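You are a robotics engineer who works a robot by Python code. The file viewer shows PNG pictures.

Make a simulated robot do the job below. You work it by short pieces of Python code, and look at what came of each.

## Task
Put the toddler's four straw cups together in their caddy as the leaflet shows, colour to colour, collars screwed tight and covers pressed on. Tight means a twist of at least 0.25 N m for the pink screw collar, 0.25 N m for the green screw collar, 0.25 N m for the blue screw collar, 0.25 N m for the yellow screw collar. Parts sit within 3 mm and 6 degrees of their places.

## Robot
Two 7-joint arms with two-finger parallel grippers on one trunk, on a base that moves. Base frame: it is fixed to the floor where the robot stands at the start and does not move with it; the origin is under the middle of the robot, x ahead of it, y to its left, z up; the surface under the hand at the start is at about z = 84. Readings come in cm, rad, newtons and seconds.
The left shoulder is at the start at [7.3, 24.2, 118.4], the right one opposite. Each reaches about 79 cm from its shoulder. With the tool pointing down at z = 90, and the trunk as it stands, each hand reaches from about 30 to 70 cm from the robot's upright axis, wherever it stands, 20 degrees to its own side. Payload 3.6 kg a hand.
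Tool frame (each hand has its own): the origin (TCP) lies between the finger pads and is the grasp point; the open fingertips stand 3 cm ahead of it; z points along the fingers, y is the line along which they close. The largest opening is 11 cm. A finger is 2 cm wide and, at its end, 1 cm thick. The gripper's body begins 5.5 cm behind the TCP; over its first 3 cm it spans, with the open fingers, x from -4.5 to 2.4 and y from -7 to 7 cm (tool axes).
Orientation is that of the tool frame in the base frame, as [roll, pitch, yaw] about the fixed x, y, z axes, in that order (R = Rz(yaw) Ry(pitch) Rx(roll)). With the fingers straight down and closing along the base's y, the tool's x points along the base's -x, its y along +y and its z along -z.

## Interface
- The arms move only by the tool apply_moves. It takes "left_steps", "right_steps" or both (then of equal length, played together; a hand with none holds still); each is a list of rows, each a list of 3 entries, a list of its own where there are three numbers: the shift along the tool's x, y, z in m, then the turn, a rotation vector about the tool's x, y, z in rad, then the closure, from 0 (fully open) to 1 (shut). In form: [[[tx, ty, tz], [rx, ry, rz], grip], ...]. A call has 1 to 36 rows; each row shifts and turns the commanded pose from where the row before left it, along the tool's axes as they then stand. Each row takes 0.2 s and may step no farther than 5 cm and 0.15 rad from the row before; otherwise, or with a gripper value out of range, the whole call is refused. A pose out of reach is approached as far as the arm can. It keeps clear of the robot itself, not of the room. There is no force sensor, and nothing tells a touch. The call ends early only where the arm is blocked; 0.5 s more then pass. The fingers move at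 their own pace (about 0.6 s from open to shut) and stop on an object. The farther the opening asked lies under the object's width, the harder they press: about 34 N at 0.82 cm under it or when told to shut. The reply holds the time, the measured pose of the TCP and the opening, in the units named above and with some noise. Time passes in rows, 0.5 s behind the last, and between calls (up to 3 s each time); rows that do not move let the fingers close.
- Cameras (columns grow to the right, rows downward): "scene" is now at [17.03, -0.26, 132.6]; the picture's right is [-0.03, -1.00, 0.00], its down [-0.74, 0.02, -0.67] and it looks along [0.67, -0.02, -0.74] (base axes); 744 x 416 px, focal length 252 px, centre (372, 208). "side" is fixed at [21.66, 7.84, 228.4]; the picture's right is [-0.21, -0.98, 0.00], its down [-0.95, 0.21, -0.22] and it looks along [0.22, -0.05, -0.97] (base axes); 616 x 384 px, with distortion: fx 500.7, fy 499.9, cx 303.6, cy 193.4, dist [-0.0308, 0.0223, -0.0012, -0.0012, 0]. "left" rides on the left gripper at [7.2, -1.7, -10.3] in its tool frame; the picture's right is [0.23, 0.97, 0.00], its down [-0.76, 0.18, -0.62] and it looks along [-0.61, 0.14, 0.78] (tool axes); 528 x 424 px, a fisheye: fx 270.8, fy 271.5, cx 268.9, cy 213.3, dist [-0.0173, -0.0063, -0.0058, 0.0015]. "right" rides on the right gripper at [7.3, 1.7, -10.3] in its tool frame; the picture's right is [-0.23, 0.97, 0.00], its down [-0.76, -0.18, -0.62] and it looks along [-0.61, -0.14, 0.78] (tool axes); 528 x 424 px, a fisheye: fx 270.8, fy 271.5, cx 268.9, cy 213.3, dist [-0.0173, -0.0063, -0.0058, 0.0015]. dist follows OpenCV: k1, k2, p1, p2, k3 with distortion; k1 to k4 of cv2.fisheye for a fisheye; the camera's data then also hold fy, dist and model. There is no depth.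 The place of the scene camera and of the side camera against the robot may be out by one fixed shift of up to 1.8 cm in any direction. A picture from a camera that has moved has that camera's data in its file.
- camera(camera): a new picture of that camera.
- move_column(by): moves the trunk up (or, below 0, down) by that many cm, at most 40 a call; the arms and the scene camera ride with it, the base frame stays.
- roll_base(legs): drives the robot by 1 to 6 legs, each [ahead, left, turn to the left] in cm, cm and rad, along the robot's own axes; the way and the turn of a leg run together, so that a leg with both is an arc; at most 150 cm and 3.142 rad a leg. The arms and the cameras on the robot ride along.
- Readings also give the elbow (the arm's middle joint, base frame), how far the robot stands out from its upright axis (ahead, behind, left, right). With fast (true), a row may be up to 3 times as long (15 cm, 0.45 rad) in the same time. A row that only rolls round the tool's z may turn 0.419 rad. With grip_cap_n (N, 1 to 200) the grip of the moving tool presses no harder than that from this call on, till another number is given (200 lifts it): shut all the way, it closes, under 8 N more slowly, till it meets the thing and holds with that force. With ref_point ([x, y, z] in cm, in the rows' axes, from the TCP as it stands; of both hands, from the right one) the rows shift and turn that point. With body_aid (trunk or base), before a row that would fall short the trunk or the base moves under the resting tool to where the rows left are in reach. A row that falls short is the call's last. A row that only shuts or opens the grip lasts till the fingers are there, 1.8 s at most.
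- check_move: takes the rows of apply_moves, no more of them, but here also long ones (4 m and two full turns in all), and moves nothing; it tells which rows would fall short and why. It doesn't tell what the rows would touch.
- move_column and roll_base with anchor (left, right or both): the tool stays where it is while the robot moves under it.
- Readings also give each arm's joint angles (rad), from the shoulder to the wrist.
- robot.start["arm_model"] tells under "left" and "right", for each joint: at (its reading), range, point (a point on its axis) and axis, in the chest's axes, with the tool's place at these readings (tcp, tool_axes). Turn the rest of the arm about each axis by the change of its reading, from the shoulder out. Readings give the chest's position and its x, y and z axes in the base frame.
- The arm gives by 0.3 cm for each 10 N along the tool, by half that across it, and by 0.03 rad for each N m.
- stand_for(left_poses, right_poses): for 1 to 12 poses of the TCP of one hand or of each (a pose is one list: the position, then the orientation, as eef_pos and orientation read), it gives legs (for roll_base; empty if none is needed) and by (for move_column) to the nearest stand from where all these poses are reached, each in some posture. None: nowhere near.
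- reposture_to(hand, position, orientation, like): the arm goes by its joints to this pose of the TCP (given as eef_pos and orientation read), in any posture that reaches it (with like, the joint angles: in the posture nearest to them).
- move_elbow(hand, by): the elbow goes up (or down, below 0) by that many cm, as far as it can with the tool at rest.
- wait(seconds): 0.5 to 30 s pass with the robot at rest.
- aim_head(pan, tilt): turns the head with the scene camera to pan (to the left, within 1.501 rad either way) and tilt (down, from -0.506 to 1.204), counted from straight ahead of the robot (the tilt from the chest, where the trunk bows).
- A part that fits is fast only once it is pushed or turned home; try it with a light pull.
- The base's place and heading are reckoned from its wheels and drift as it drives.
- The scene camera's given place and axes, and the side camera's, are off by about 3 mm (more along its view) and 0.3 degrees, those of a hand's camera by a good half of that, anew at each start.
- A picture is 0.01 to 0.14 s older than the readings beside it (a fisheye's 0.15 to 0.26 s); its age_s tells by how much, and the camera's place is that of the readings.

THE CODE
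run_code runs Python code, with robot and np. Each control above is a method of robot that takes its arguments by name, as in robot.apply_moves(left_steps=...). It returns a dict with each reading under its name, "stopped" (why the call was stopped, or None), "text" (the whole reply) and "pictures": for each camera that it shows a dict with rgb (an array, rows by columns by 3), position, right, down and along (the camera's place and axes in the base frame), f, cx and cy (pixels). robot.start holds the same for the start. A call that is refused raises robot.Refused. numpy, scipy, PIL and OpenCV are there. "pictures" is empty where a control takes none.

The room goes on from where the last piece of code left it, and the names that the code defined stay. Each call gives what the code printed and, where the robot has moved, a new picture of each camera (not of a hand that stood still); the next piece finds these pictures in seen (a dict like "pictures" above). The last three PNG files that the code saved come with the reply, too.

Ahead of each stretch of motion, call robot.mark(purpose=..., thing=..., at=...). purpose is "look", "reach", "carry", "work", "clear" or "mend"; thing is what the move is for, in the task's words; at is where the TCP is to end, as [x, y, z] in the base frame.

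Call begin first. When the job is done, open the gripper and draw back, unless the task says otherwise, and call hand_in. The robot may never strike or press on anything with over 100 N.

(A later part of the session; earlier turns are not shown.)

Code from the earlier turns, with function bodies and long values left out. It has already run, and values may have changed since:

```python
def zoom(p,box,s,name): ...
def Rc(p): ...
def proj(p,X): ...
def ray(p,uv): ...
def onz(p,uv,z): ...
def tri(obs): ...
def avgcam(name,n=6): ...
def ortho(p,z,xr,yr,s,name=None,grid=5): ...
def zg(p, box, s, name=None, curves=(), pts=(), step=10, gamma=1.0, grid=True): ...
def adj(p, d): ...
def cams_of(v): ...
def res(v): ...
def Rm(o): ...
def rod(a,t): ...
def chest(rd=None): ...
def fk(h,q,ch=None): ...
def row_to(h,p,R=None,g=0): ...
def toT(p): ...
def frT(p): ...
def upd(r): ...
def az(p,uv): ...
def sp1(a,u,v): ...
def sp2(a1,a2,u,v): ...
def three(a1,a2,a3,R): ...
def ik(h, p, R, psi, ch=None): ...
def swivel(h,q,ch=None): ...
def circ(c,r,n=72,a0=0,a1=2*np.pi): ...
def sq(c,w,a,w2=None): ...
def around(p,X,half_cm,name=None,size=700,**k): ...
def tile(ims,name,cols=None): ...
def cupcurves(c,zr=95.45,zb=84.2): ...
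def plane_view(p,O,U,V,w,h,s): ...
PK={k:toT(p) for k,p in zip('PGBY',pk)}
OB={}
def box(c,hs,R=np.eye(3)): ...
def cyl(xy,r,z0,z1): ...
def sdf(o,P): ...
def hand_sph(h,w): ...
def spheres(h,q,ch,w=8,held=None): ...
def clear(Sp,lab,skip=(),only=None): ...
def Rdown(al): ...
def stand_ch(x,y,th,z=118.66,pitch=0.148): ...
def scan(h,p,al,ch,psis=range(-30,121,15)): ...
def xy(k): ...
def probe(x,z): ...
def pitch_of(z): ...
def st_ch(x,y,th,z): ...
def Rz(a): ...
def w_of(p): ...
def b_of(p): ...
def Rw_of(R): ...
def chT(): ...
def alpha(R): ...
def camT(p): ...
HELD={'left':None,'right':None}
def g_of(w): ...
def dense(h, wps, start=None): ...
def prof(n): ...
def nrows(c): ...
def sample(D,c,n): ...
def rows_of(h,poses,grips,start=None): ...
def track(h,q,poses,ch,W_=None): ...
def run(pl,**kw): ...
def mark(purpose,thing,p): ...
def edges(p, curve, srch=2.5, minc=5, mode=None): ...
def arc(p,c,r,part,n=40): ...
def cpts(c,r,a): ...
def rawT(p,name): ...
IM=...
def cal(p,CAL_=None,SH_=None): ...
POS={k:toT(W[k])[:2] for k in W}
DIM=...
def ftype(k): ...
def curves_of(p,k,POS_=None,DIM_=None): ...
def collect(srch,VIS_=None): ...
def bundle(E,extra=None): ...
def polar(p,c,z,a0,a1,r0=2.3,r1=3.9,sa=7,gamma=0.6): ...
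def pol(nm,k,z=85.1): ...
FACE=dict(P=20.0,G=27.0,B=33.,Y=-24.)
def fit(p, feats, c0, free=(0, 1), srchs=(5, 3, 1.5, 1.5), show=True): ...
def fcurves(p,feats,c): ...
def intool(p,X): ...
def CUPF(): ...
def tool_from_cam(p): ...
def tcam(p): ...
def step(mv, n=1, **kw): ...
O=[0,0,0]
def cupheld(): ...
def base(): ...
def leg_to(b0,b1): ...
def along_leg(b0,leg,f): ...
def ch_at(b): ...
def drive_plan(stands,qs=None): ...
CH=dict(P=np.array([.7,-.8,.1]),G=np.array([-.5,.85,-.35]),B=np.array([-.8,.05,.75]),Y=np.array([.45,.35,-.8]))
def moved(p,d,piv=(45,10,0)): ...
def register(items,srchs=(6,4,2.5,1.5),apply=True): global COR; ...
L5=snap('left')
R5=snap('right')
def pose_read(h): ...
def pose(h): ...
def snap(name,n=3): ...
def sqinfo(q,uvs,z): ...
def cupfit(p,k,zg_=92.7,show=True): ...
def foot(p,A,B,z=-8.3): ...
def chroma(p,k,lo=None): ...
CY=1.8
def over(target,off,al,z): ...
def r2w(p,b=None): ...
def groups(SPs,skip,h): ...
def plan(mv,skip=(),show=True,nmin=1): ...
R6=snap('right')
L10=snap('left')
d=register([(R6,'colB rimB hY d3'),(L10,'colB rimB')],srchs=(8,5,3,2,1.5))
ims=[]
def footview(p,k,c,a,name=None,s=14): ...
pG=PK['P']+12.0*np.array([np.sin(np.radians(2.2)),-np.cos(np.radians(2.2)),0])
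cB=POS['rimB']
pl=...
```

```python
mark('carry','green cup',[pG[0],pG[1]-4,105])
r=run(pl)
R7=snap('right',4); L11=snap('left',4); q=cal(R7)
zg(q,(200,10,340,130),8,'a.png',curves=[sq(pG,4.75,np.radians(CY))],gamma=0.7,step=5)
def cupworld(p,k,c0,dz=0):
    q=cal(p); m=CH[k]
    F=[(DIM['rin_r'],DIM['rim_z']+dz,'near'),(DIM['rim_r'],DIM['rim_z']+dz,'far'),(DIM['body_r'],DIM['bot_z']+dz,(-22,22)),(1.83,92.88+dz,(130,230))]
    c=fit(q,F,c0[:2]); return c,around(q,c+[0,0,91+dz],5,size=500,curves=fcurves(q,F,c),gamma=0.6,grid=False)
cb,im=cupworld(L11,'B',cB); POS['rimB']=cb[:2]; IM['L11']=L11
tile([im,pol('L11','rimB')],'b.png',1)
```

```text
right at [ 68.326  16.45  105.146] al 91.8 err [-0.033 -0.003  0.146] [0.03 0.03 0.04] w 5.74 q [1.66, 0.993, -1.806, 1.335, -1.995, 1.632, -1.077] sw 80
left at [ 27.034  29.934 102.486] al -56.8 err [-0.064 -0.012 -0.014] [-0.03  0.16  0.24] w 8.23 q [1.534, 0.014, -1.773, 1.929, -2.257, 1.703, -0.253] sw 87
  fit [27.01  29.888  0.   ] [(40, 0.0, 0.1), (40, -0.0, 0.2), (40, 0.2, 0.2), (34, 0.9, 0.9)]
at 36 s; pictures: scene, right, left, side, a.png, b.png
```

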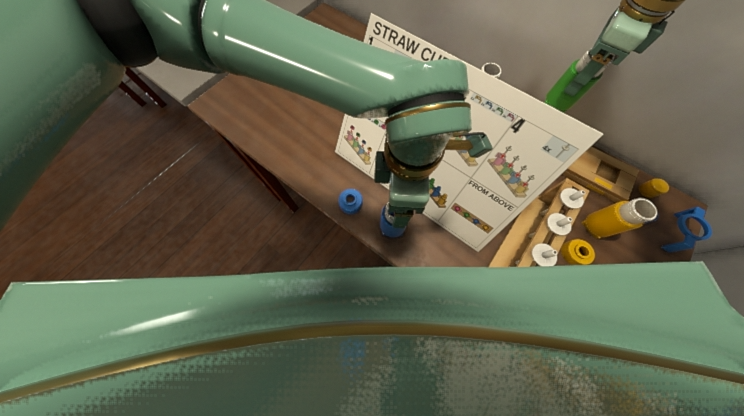

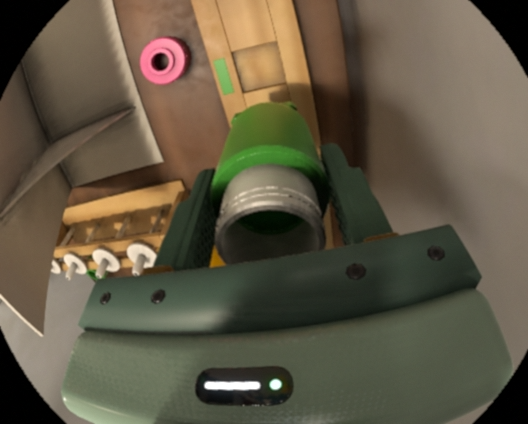

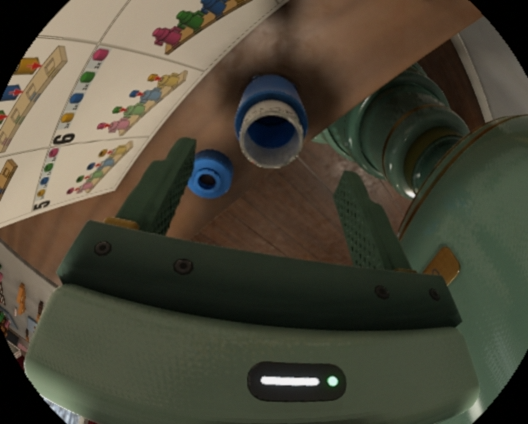

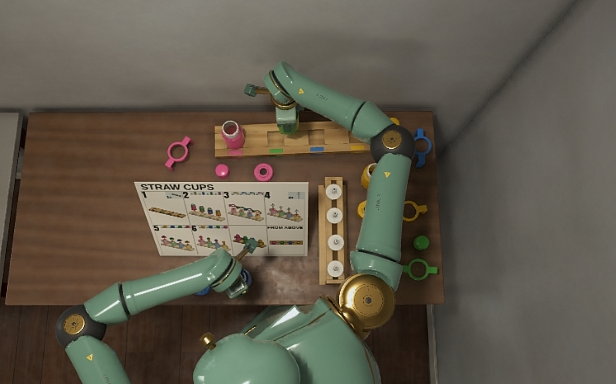

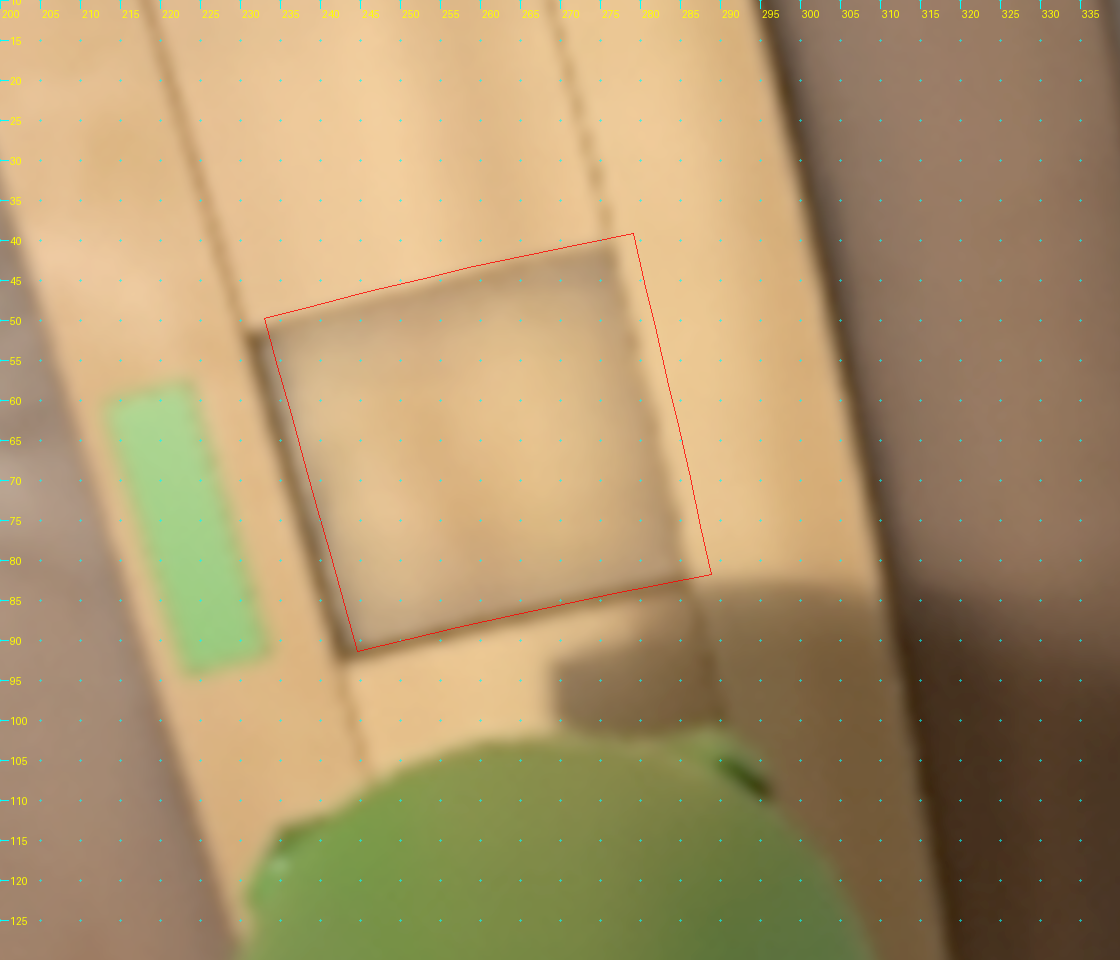

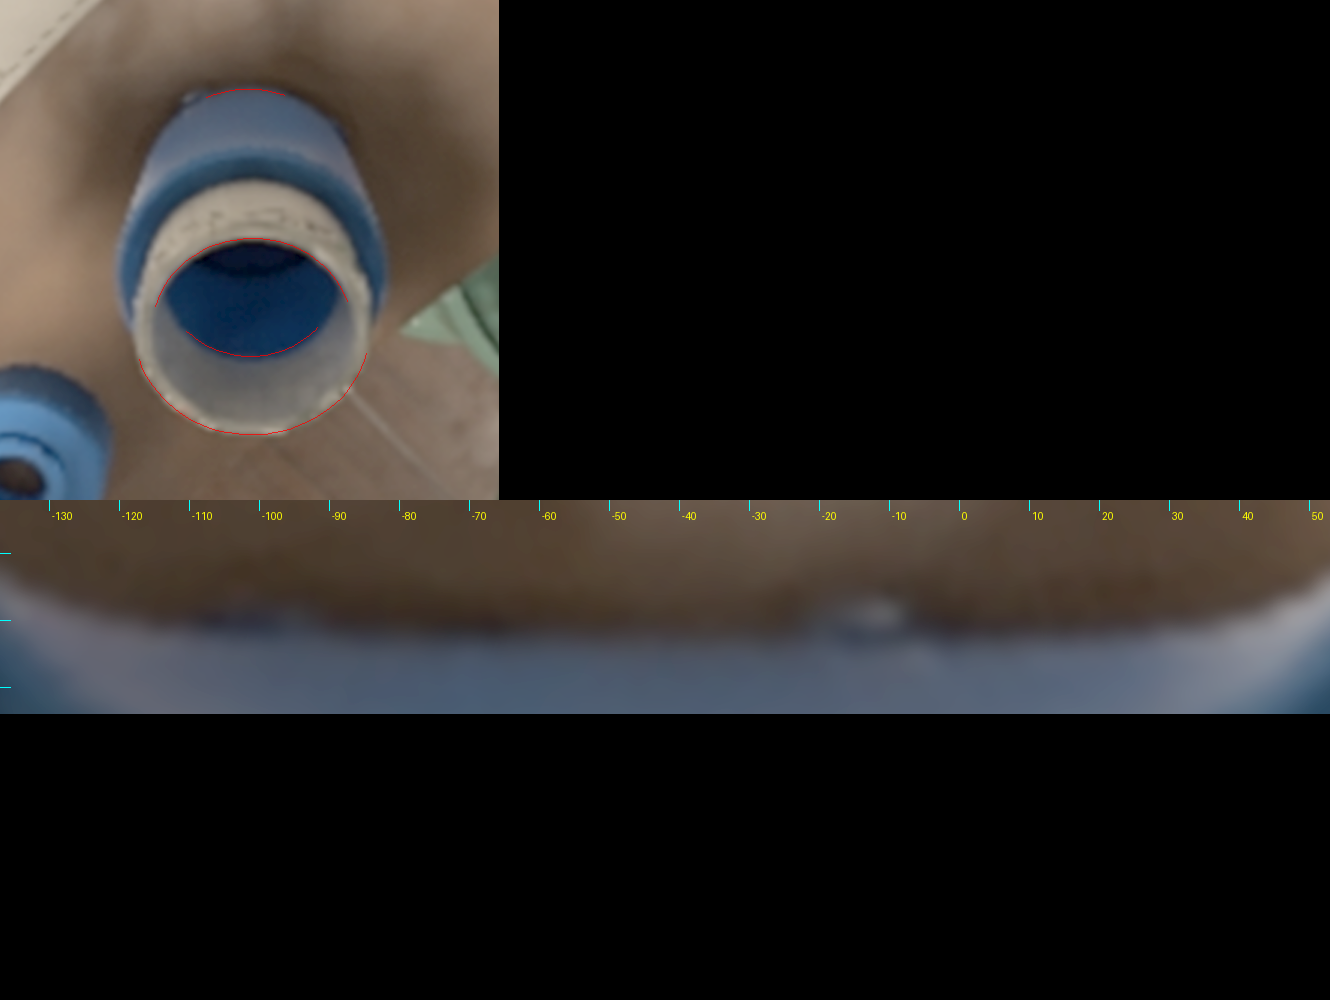

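```python
PK['G']=sqinfo(q,[(230.6,51.3),(276.8,40.8),(286.2,83.3),(242,92.7)],86.9)
def lineyaw(q,L,z=86.9):
    o=[]
    for a,b in L:
        A,B=onz(q,np.array([a,b],float),z); o.append((np.degrees(np.arctan2(-(B-A)[0],(B-A)[1]))+45)%90-45)
    print('line yaw',np.round(o,2)); return float(np.mean(o))
CY=lineyaw(q,[((218.6,10),(246,106)),((268.7,10),(289.5,97)),((294.3,10),(318,128))])
al=90+CY-0.3; tp=over(PK['G'],(-.05,-.04),al,95.8)
pl=plan({'right':dict(w=[([tp[0],tp[1],99],al,2.5,.6),(tp,al,0,.35)]),'left':dict(w=[(list(POS['rimB'])+[92.7],-57.5,0,.6)])},skip=('cupB',))
mark('carry','green cup',tp)
r=run(pl)
R8=snap('right',4); L12=snap('left',3); q=cal(R8)
zg(q,(190,60,340,160),8,'a.png',curves=[sq(PK['G'],4.75,np.radians(CY))],gamma=0.6,step=5)
qq=tcam(L12); zg(qq,(200,85,340,245),5,'b.png',curves=[sq([0,0,-8.3],4.4,0),circ([0,0,-7.3],2.85),circ([0,0,3.1],1.83),circ([0,0,0.25],2.08)],gamma=0.6)
```

```text
centre [68.07 20.35 86.9 ] sides [4.761 4.732 4.747 4.731] yaw [1.3 1.2 1.3 1.4]
line yaw [1.85 1.89 1.86]
  right 8 rows (halves): upper:  | hand: wallB 4.7@1 | finger: caddy 5.9@16 | held: caddy 0.5@16, table 3.2@16, colP 5.2@16
   q end [ 1.44  0.81 -1.77  1.13 -1.96  1.43 -0.99] margin j3 0.76 sw [79, 78, 78, 77, 77, 77, 77, 76, 76] miss 0.00
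  left 8 rows (halves): upper:  | hand:  | finger: leaflet 4.6@16, table 5.5@16, leafbase 5.6@16
   q end [ 1.35 -0.01 -1.93  1.79 -2.39  1.55 -0.25] margin j2 0.40 sw [87, 87, 88, 88, 88, 89, 89, 89, 89] miss 0.00
  arm to arm 21.7 | check: every row is in reach
right at [67.927 20.322 95.759] al 91.4 err [-0.101 -0.077 -0.041] [ 0.17 -0.2  -0.18] w 5.74 q [1.442, 0.826, -1.768, 1.154, -1.963, 1.424, -0.983] sw 77
left at [27.037 29.889 92.642] al -57.7 err [ 0.027  0.001 -0.058] [-0.1  -0.22 -0.24] w 8.23 q [1.346, -0.005, -1.922, 1.789, -2.403, 1.557, -0.251] sw 90
at 38 s; pictures: scene, right, left, side, a.png, b.png
```

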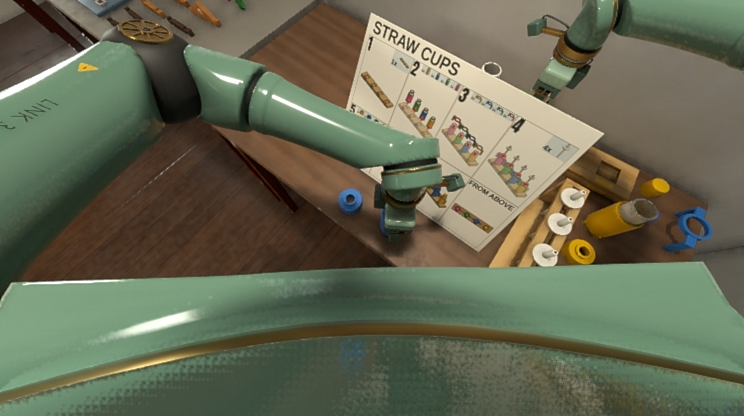

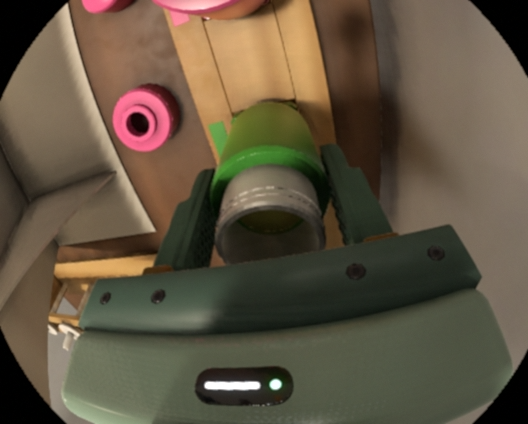

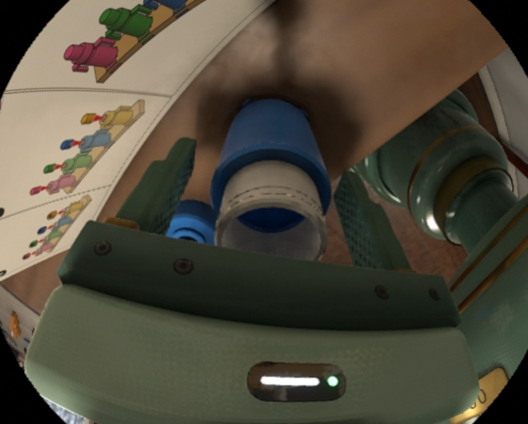

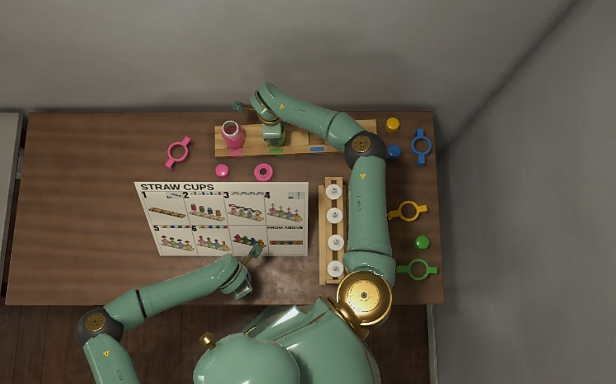

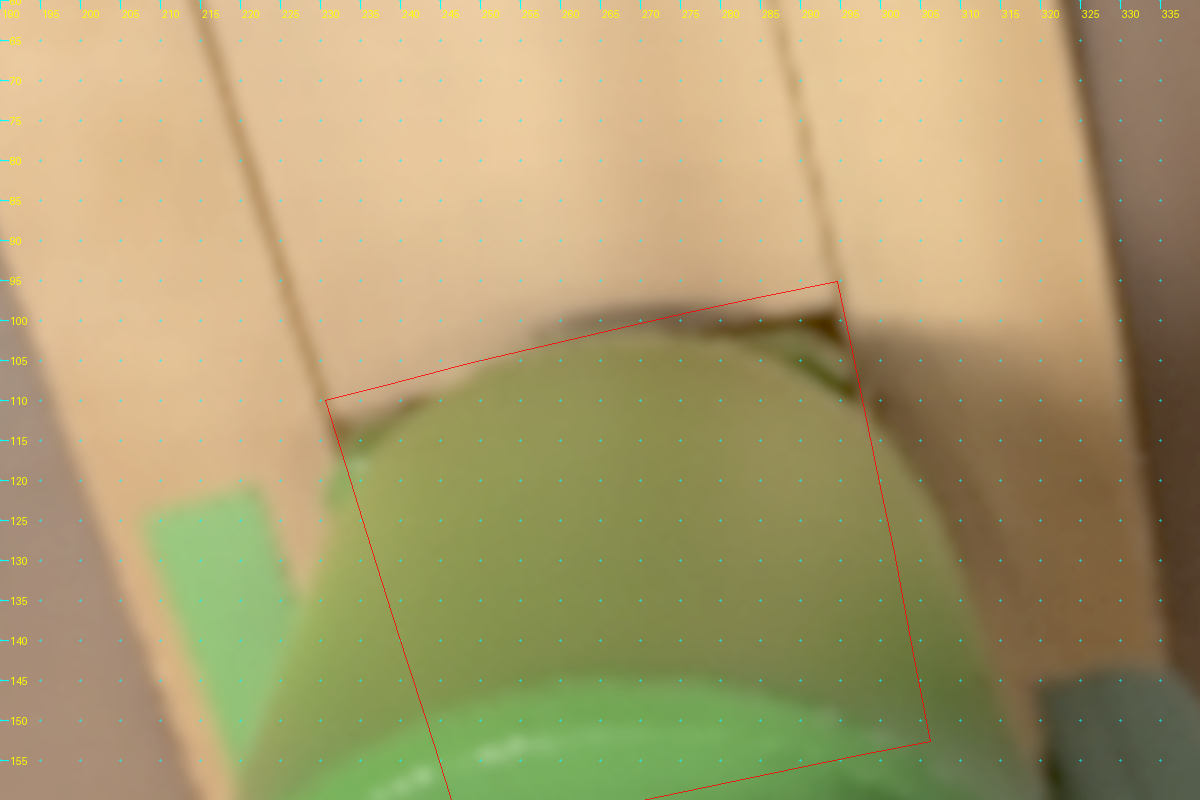

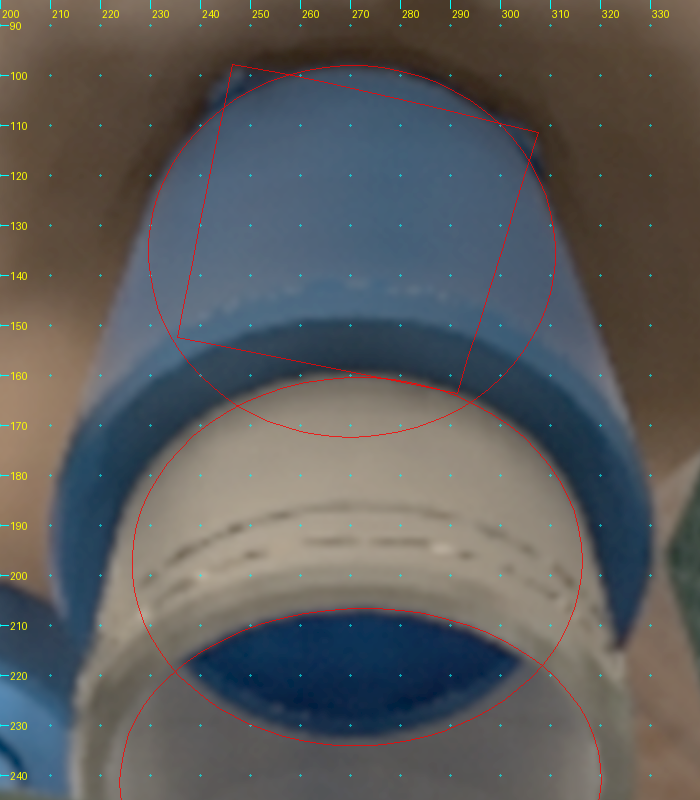

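```python
def pocket_rel(p,A,B,c):
    z=86.9-p['tool'][0][2]; cc,a,w=foot(p,A,B,z); n=np.array([np.cos(a),np.sin(a),0]); cc=cc+n*(w-4.75)/2
    d=cc[:2]-c; print('pocket - foot (level tool axes)',d,'yaw %.1f'%np.degrees(a)); return d
d=pocket_rel(R8,(231.2,112.3),(295.2,98.2),np.array([-.05,-.04]))
mark('carry','green cup',[tp[0],tp[1],94.3])
k_=0.9
r=step({'right':[([d[0]*k_,-d[1]*k_,0.15],O,None)]+[([0,0,x],O,None) for x in(.3,.4,.4,.2)],'left':[(O,O,7)]+[(O,O,0)]*4})
R9=snap('right',3); q=cal(R9)
zg(q,(190,60,340,160),6,'a.png',gamma=0.6,step=5)
```

```text
foot side 4.75 centre [-0.201 -0.079 -8.859] yaw -0.1
pocket - foot (level tool axes) [-0.151 -0.039] yaw -0.1
right at [68.008 20.227 94.576] al 91.4 moved [ 0.081 -0.095 -1.183] tilt [ 0.29 -0.21] w 5.74 q [1.414, 0.813, -1.761, 1.124, -1.957, 1.398, -0.99]
left at [26.976 29.921 92.675] al -57.7 moved [-0.061  0.031  0.034] tilt [-0.08 -0.1 ] w 5.75 q [1.346, -0.005, -1.922, 1.789, -2.402, 1.559, -0.253]
at 39 s; pictures: scene, right, left, side, a.png
```

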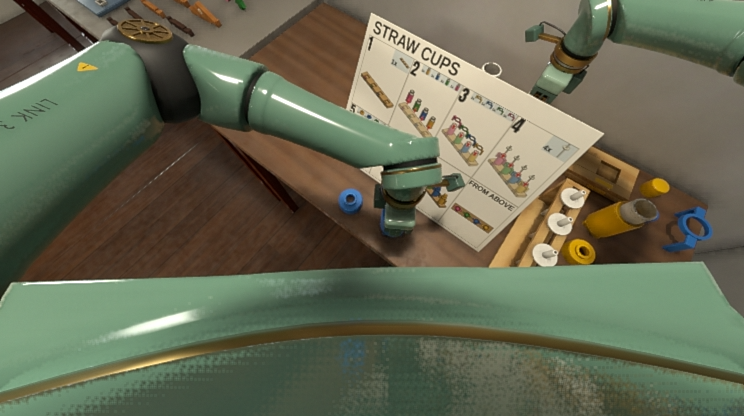

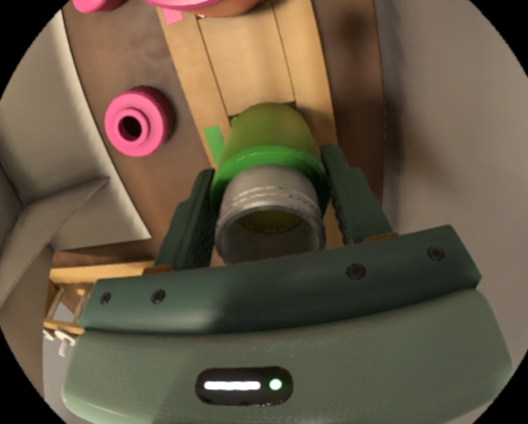

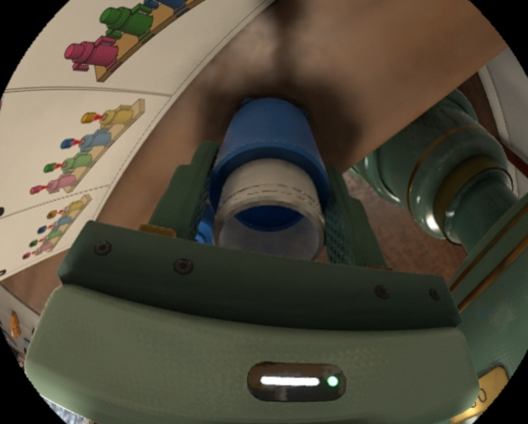

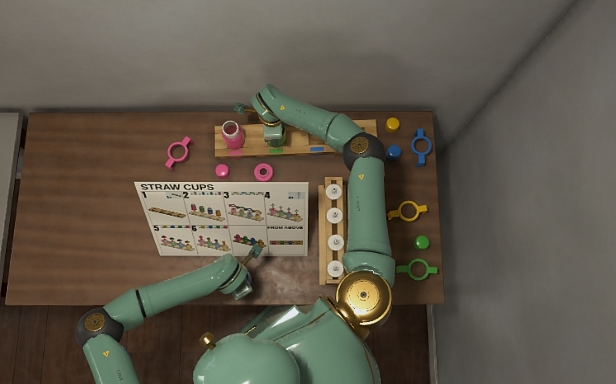

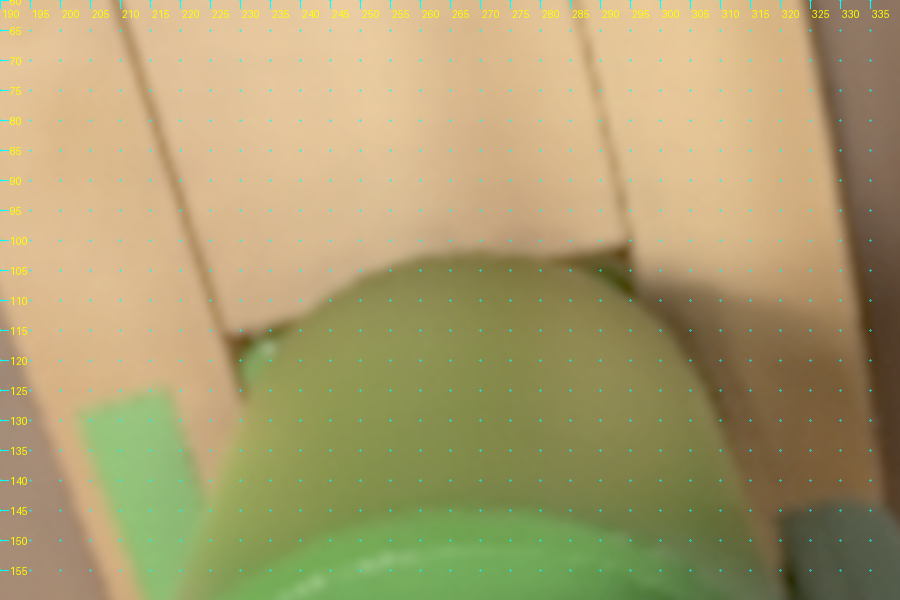

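```python
HELD['right']=None; HELD['left']=cupheld(); del OB['cupB']; OB['cupG']=cyl(PK['G'],2.9,86,97.55)
cY=POS['rimY']; mark('clear','green cup',[cY[0],cY[1],102.5])
r=step({'right':[(O,O,8.2)]})
R10=snap('right',3)
p0=pose('right')[0]; p1=pose('left')[0]; pkL=r2w([30,6,114.7])
pl=plan({'right':dict(w=[([p0[0],p0[1],104.5],None,3.5,.8),([62,2,105],76,6),([cY[0],cY[1],102.5],68)]),'left':dict(w=[([p1[0],p1[1],103],None,4,.8),(pkL,-45)])})
```

```text
right at [67.946 20.224 94.298] al 91.4 moved [-0.062 -0.004 -0.279] tilt [-0.17  0.2 ] w 8.25 q [1.41, 0.805, -1.765, 1.11, -1.953, 1.403, -0.998]
  right 13 rows (halves): upper:  | hand: cupG 2.6@1, wallB 5.1@1 | finger: cupG 1.1@2, cupY 4.2@26, caddy 4.8@1
   q end [ 1.65  1.83 -1.86  2.01 -2.16  1.57 -0.78] margin j4 0.51 sw [76, 77, 79, 81, 82, 81, 80, 80] miss 0.00
  left 13 rows (halves): upper:  | hand:  | finger: leaflet 5.7@1, table 5.7@1 | held: table 0.3@1, leafbase 3.8@1, leaflet 3.9@1
   q end [ 1.76  0.46 -1.56  2.25 -2.04  1.89 -0.28] margin j4 0.27 sw [89, 88, 87, 87, 86, 86, 86, 86] miss 0.00
  arm to arm 22.1 | check: every row is in reach
at 40 s; pictures: scene, right, side
```

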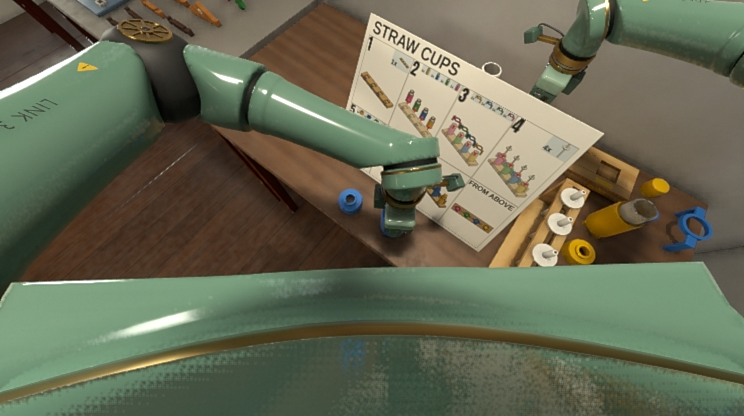

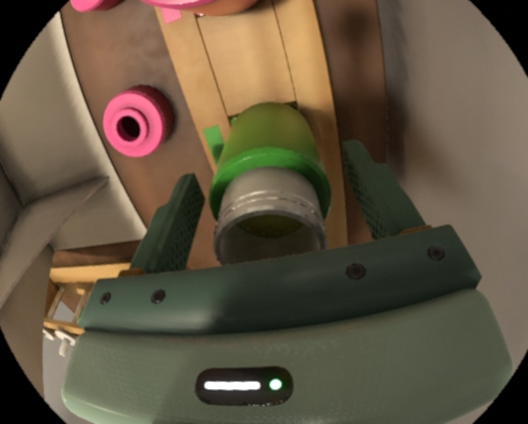

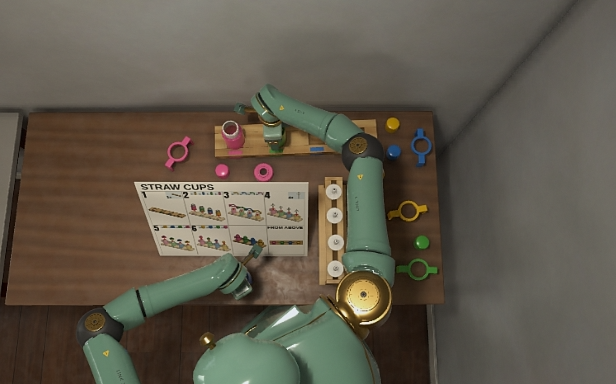

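```python
r=run(pl)
R11=snap('right',3); IM['R11']=R11
cy,im=cupworld(R11,'Y',cY); POS['rimY']=cy[:2]
L13=snap('left',3)
tile([im,pol('R11','rimY')],'b.png',1)
```

```text
right at [ 55.816  -7.257 102.358] al 68.2 err [ 0.091 -0.072 -0.142] [ 0.25 -0.3   0.17] w 8.25 q [1.648, 1.84, -1.868, 2.007, -2.157, 1.557, -0.782] sw 80
left at [ 20.897  40.9   114.839] al -45.3 err [0.025 0.054 0.139] [ 0.12 -0.07 -0.28] w 5.75 q [1.765, 0.459, -1.55, 2.251, -2.042, 1.894, -0.286] sw 86
  fit [55.576 -7.509  0.   ] [(40, 0.3, 0.3), (40, -0.3, 0.3), (40, -0.2, 0.2), (40, 0.6, 0.6)]
at 43 s; pictures: scene, right, left, side, b.png
```

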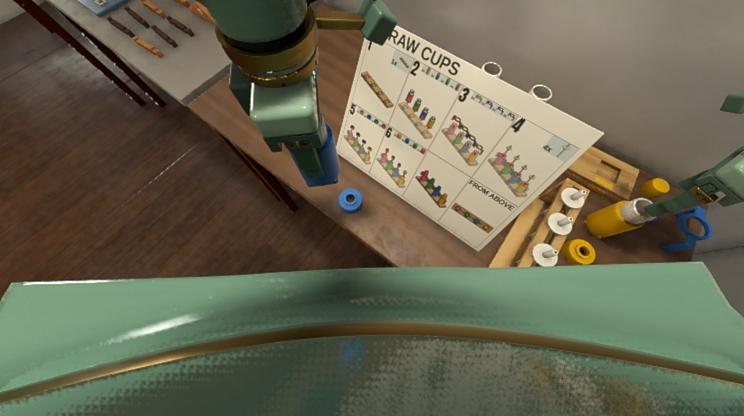

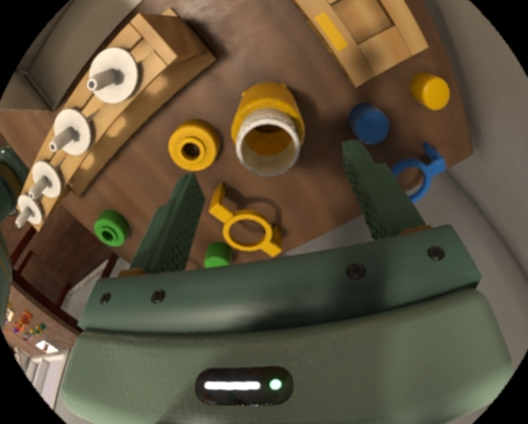

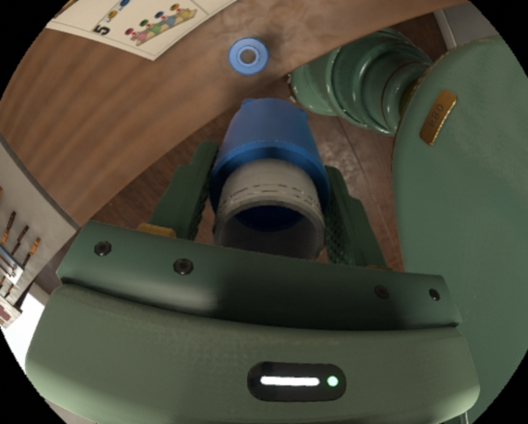

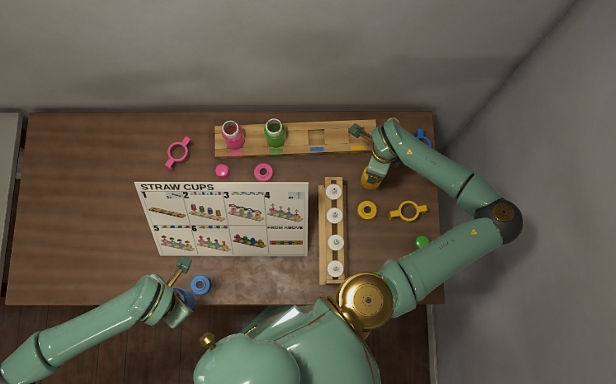

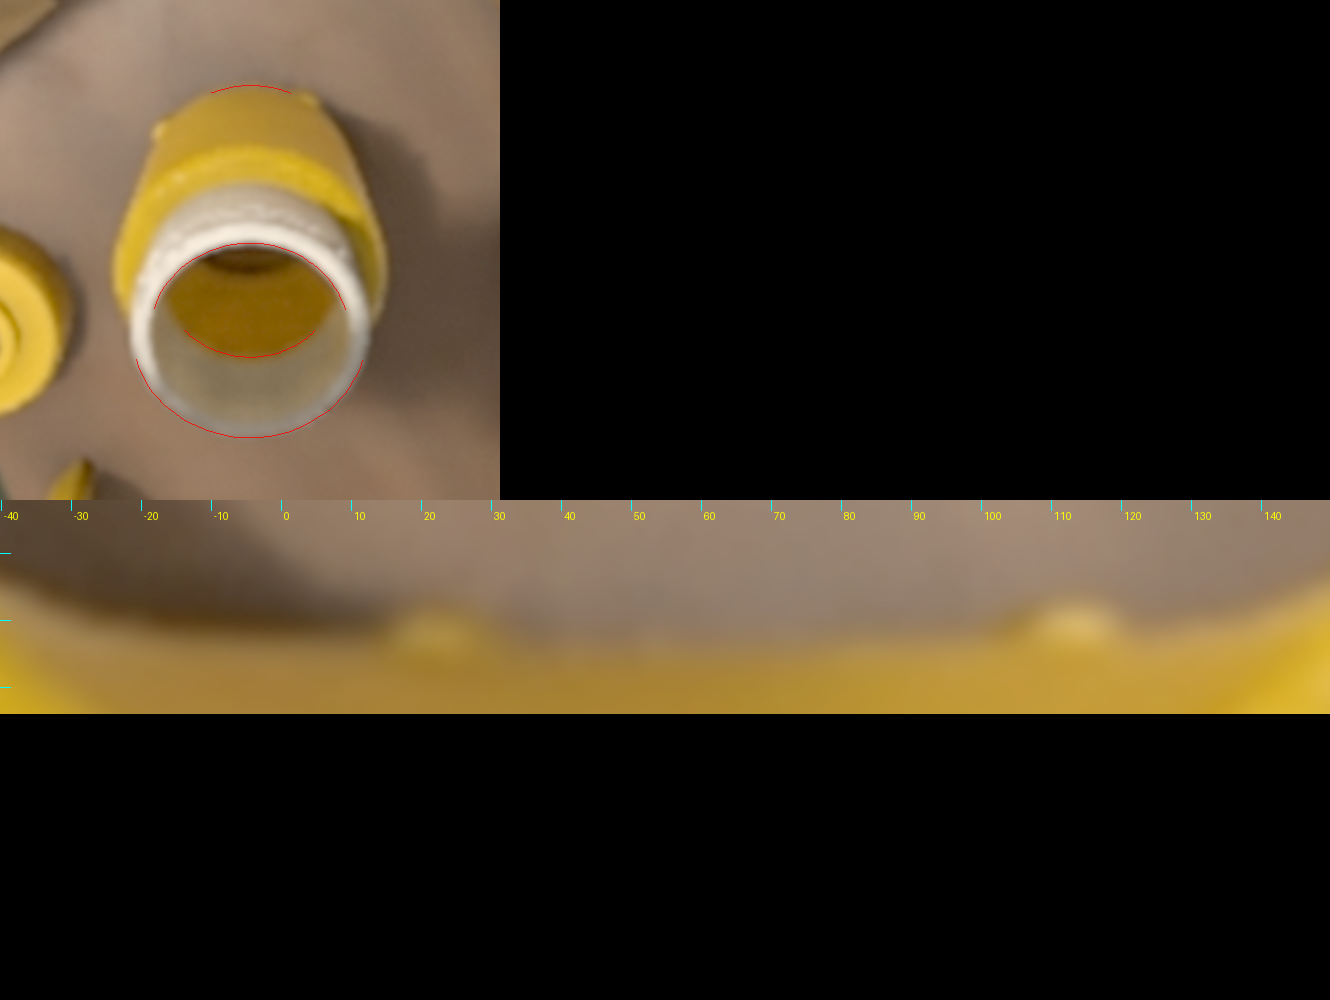

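```python
def add_grip(pl,h,w,n=1):
    for hh,o in pl.items():
        for _ in range(n):
            o['rows'].append([[0,0,0],[0,0,0],g_of(w) if hh==h else o['g']])
    pl[h]['g']=g_of(w); return pl
pl=plan({'right':dict(w=[(list(POS['rimY'])+[92.7],67.5,0,.6)])},skip=('cupY',))
mark('reach','yellow cup',list(POS['rimY'])+[92.7])
r=run(add_grip(pl,'right',0))
R12=snap('right',3); footview(R12,'Y',(0,0),0,s=12)
zg(cal(R11),(290,0,440,100),7,'b.png',gamma=0.7,step=5)
```

```text
right 7 rows (halves): upper:  | hand:  | finger: colY 3.3@14, covB 5.2@14, caddy 5.2@14
   q end [ 1.6   1.7  -2.16  1.86 -2.08  1.14 -0.58] margin j3 0.40 sw [79, 78, 75, 71, 68, 66, 65, 65] miss 0.00
  arm to arm 29.5 | check: every row is in reach
right at [55.449 -7.57  92.724] al 67.5 err [-0.127 -0.061  0.024] [-0.04 -0.02  0.04] w 5.72 q [1.531, 1.679, -2.117, 1.855, -2.068, 1.11, -0.562] sw 64
at 46 s; pictures: scene, right, side, a.png, b.png
```

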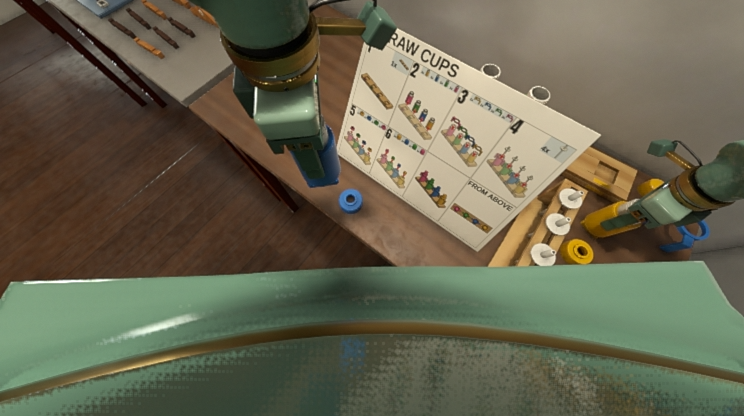

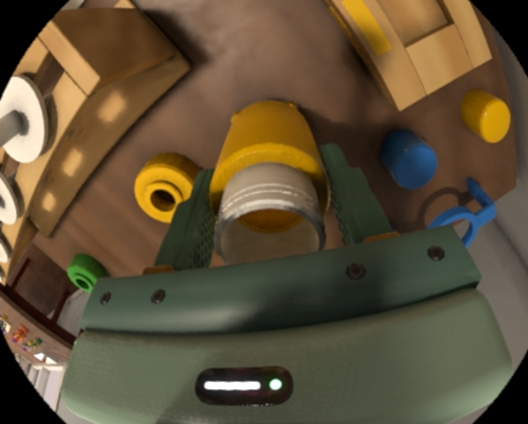

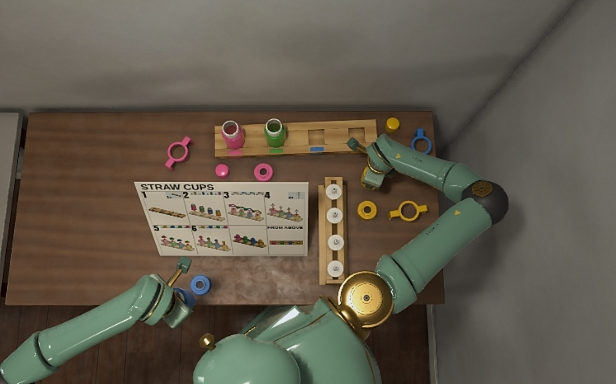

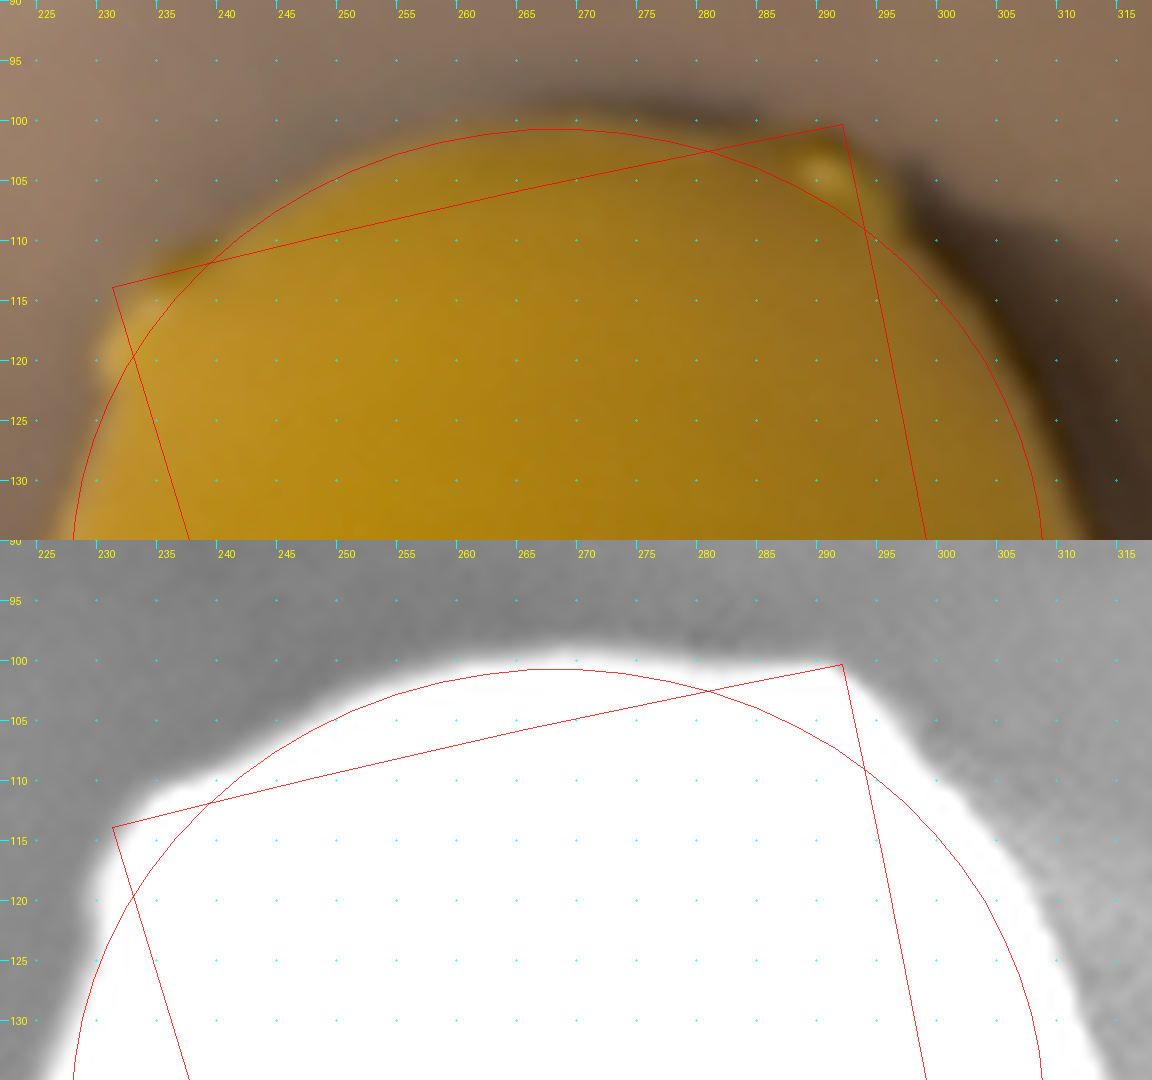

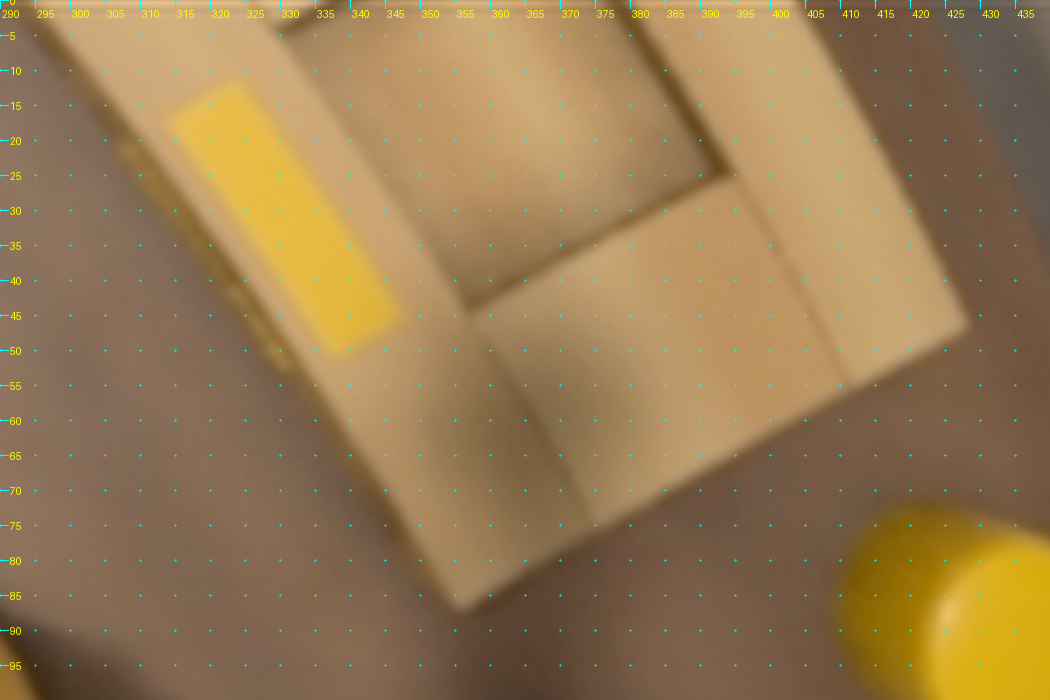

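```python
X=onz(cal(R11),np.array([(329.5,5.5),(357,45),(395,25)]),86.9); PK['Y']=(X[0]+X[2])/2; print(PK['Y'],np.linalg.norm(np.diff(X,axis=0),axis=1)); lineyaw(cal(R11),[((329.5,5.5),(375,75.5)),((379.5,0),(411.5,55.5)),((404.5,0),(428.3,46.3))])
d=PK['G']-PK['Y']; print(np.linalg.norm(d)/2,np.degrees(np.arctan2(-d[0],d[1])))
HELD['right']=cupheld(); del OB['cupY']; CY=2.1
al=90+CY-0.3; tp=over(PK['Y'],(.05,-.06),al,95.8); p0=pose('right')[0]
pl=plan({'right':dict(w=[([p0[0],p0[1],99],None,3,.7),([tp[0],tp[1],99.5],al,2.5,.8),(tp,al,0,.35)])})
mark('carry','yellow cup',tp)
r=run(pl)
R13=snap('right',4); q=cal(R13)
zg(q,(190,60,340,160),8,'a.png',curves=[sq(PK['Y'],4.75,np.radians(CY))],gamma=0.6,step=5)
```

```text
[68.84 -3.87 86.9 ] [4.605 4.73 ]
line yaw [2.24 2.42 0.94]
12.116131985214913 1.822919952402387
  right 11 rows (halves): upper:  | hand: wallB 4.3@19 | finger: colY 4.2@1, table 5.9@1, caddy 5.9@22 | held: table 0.5@1, caddy 0.5@22, colY 3.1@2
   q end [ 1.5   1.35 -1.94  1.31 -1.82  1.27 -1.33] margin j3 0.47 sw [65, 71, 74, 72, 68, 67, 67] miss 0.00
  arm to arm 29.6 | check: every row is in reach
right at [68.873 -3.951 95.841] al 91.6 err [ 0.091 -0.029  0.041] [ 0.04  0.03 -0.15] w 5.72 q [1.532, 1.337, -1.99, 1.3, -1.792, 1.257, -1.332] sw 66
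at 48 s; pictures: scene, right, side, a.png
```

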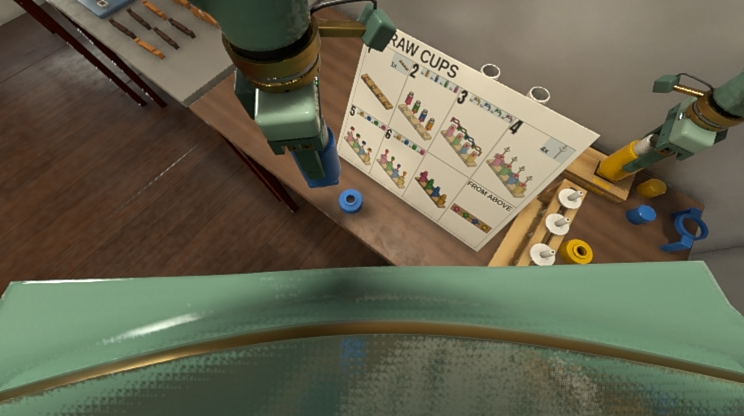

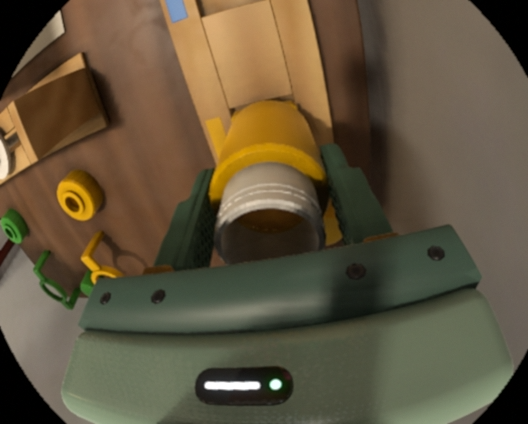

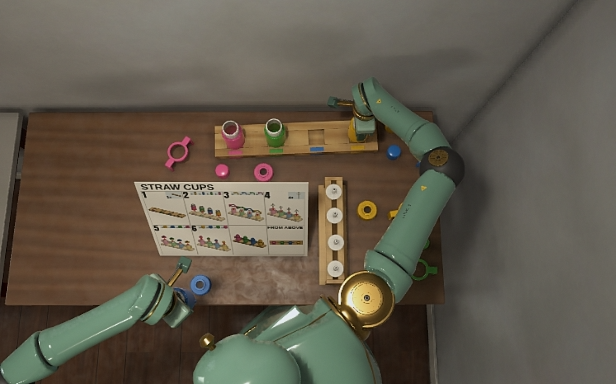

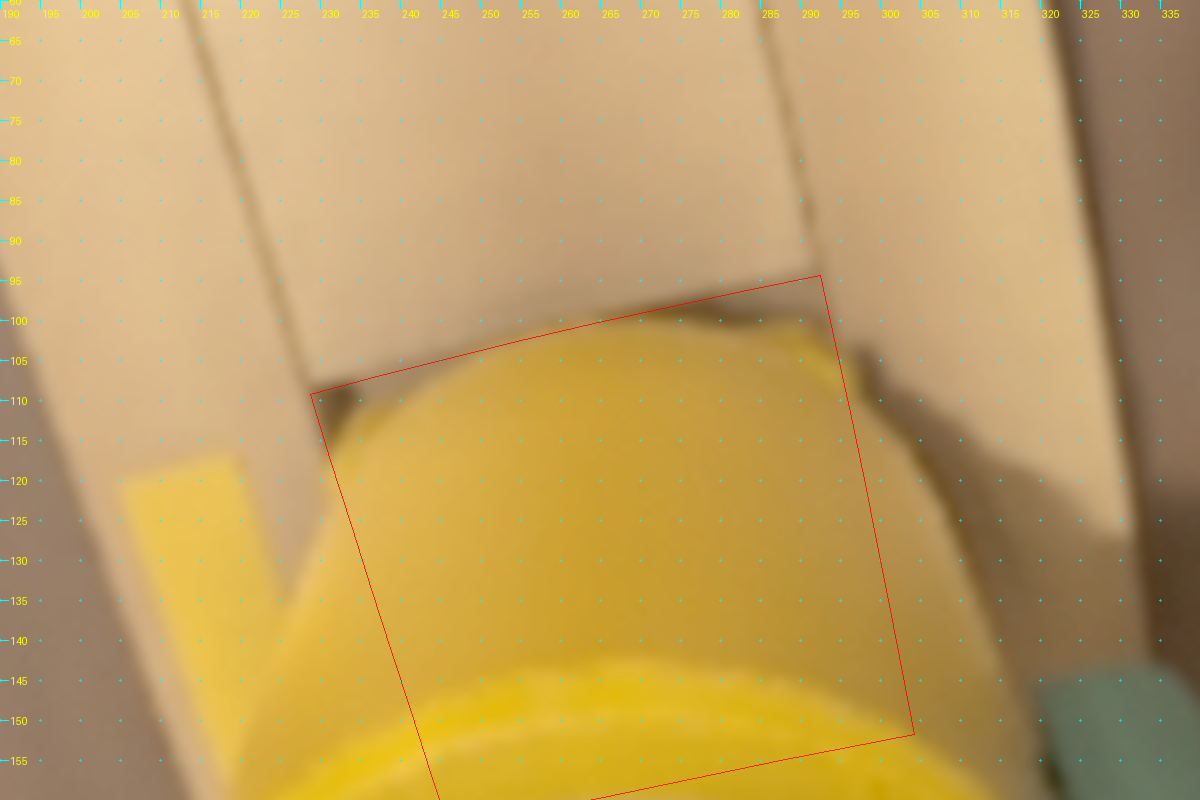

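```python
d=pocket_rel(R13,(228.8,108.6),(292.6,94.2),np.array([.05,-.06]))
mark('carry','yellow cup',[tp[0],tp[1],94.3])
k_=0.7
r=step({'right':[([d[0]*k_,-d[1]*k_,0.2],O,None)]+[([0,0,x],O,None) for x in(.3,.4,.4,.2)]})
R14=snap('right',3); q=cal(R14)
zg(q,(190,60,340,160),6,'a.png',gamma=0.6,step=5)
```

```text
foot side 4.74 centre [ 0.115  0.03  -8.941] yaw 0.0
pocket - foot (level tool axes) [0.058 0.09 ] yaw 0.0
right at [68.819 -3.785 94.503] al 91.6 moved [-0.054  0.166 -1.338] tilt [ 0.13 -0.02] w 5.72 q [1.492, 1.319, -1.988, 1.279, -1.765, 1.211, -1.323]
at 49 s; pictures: scene, right, side, a.png
```

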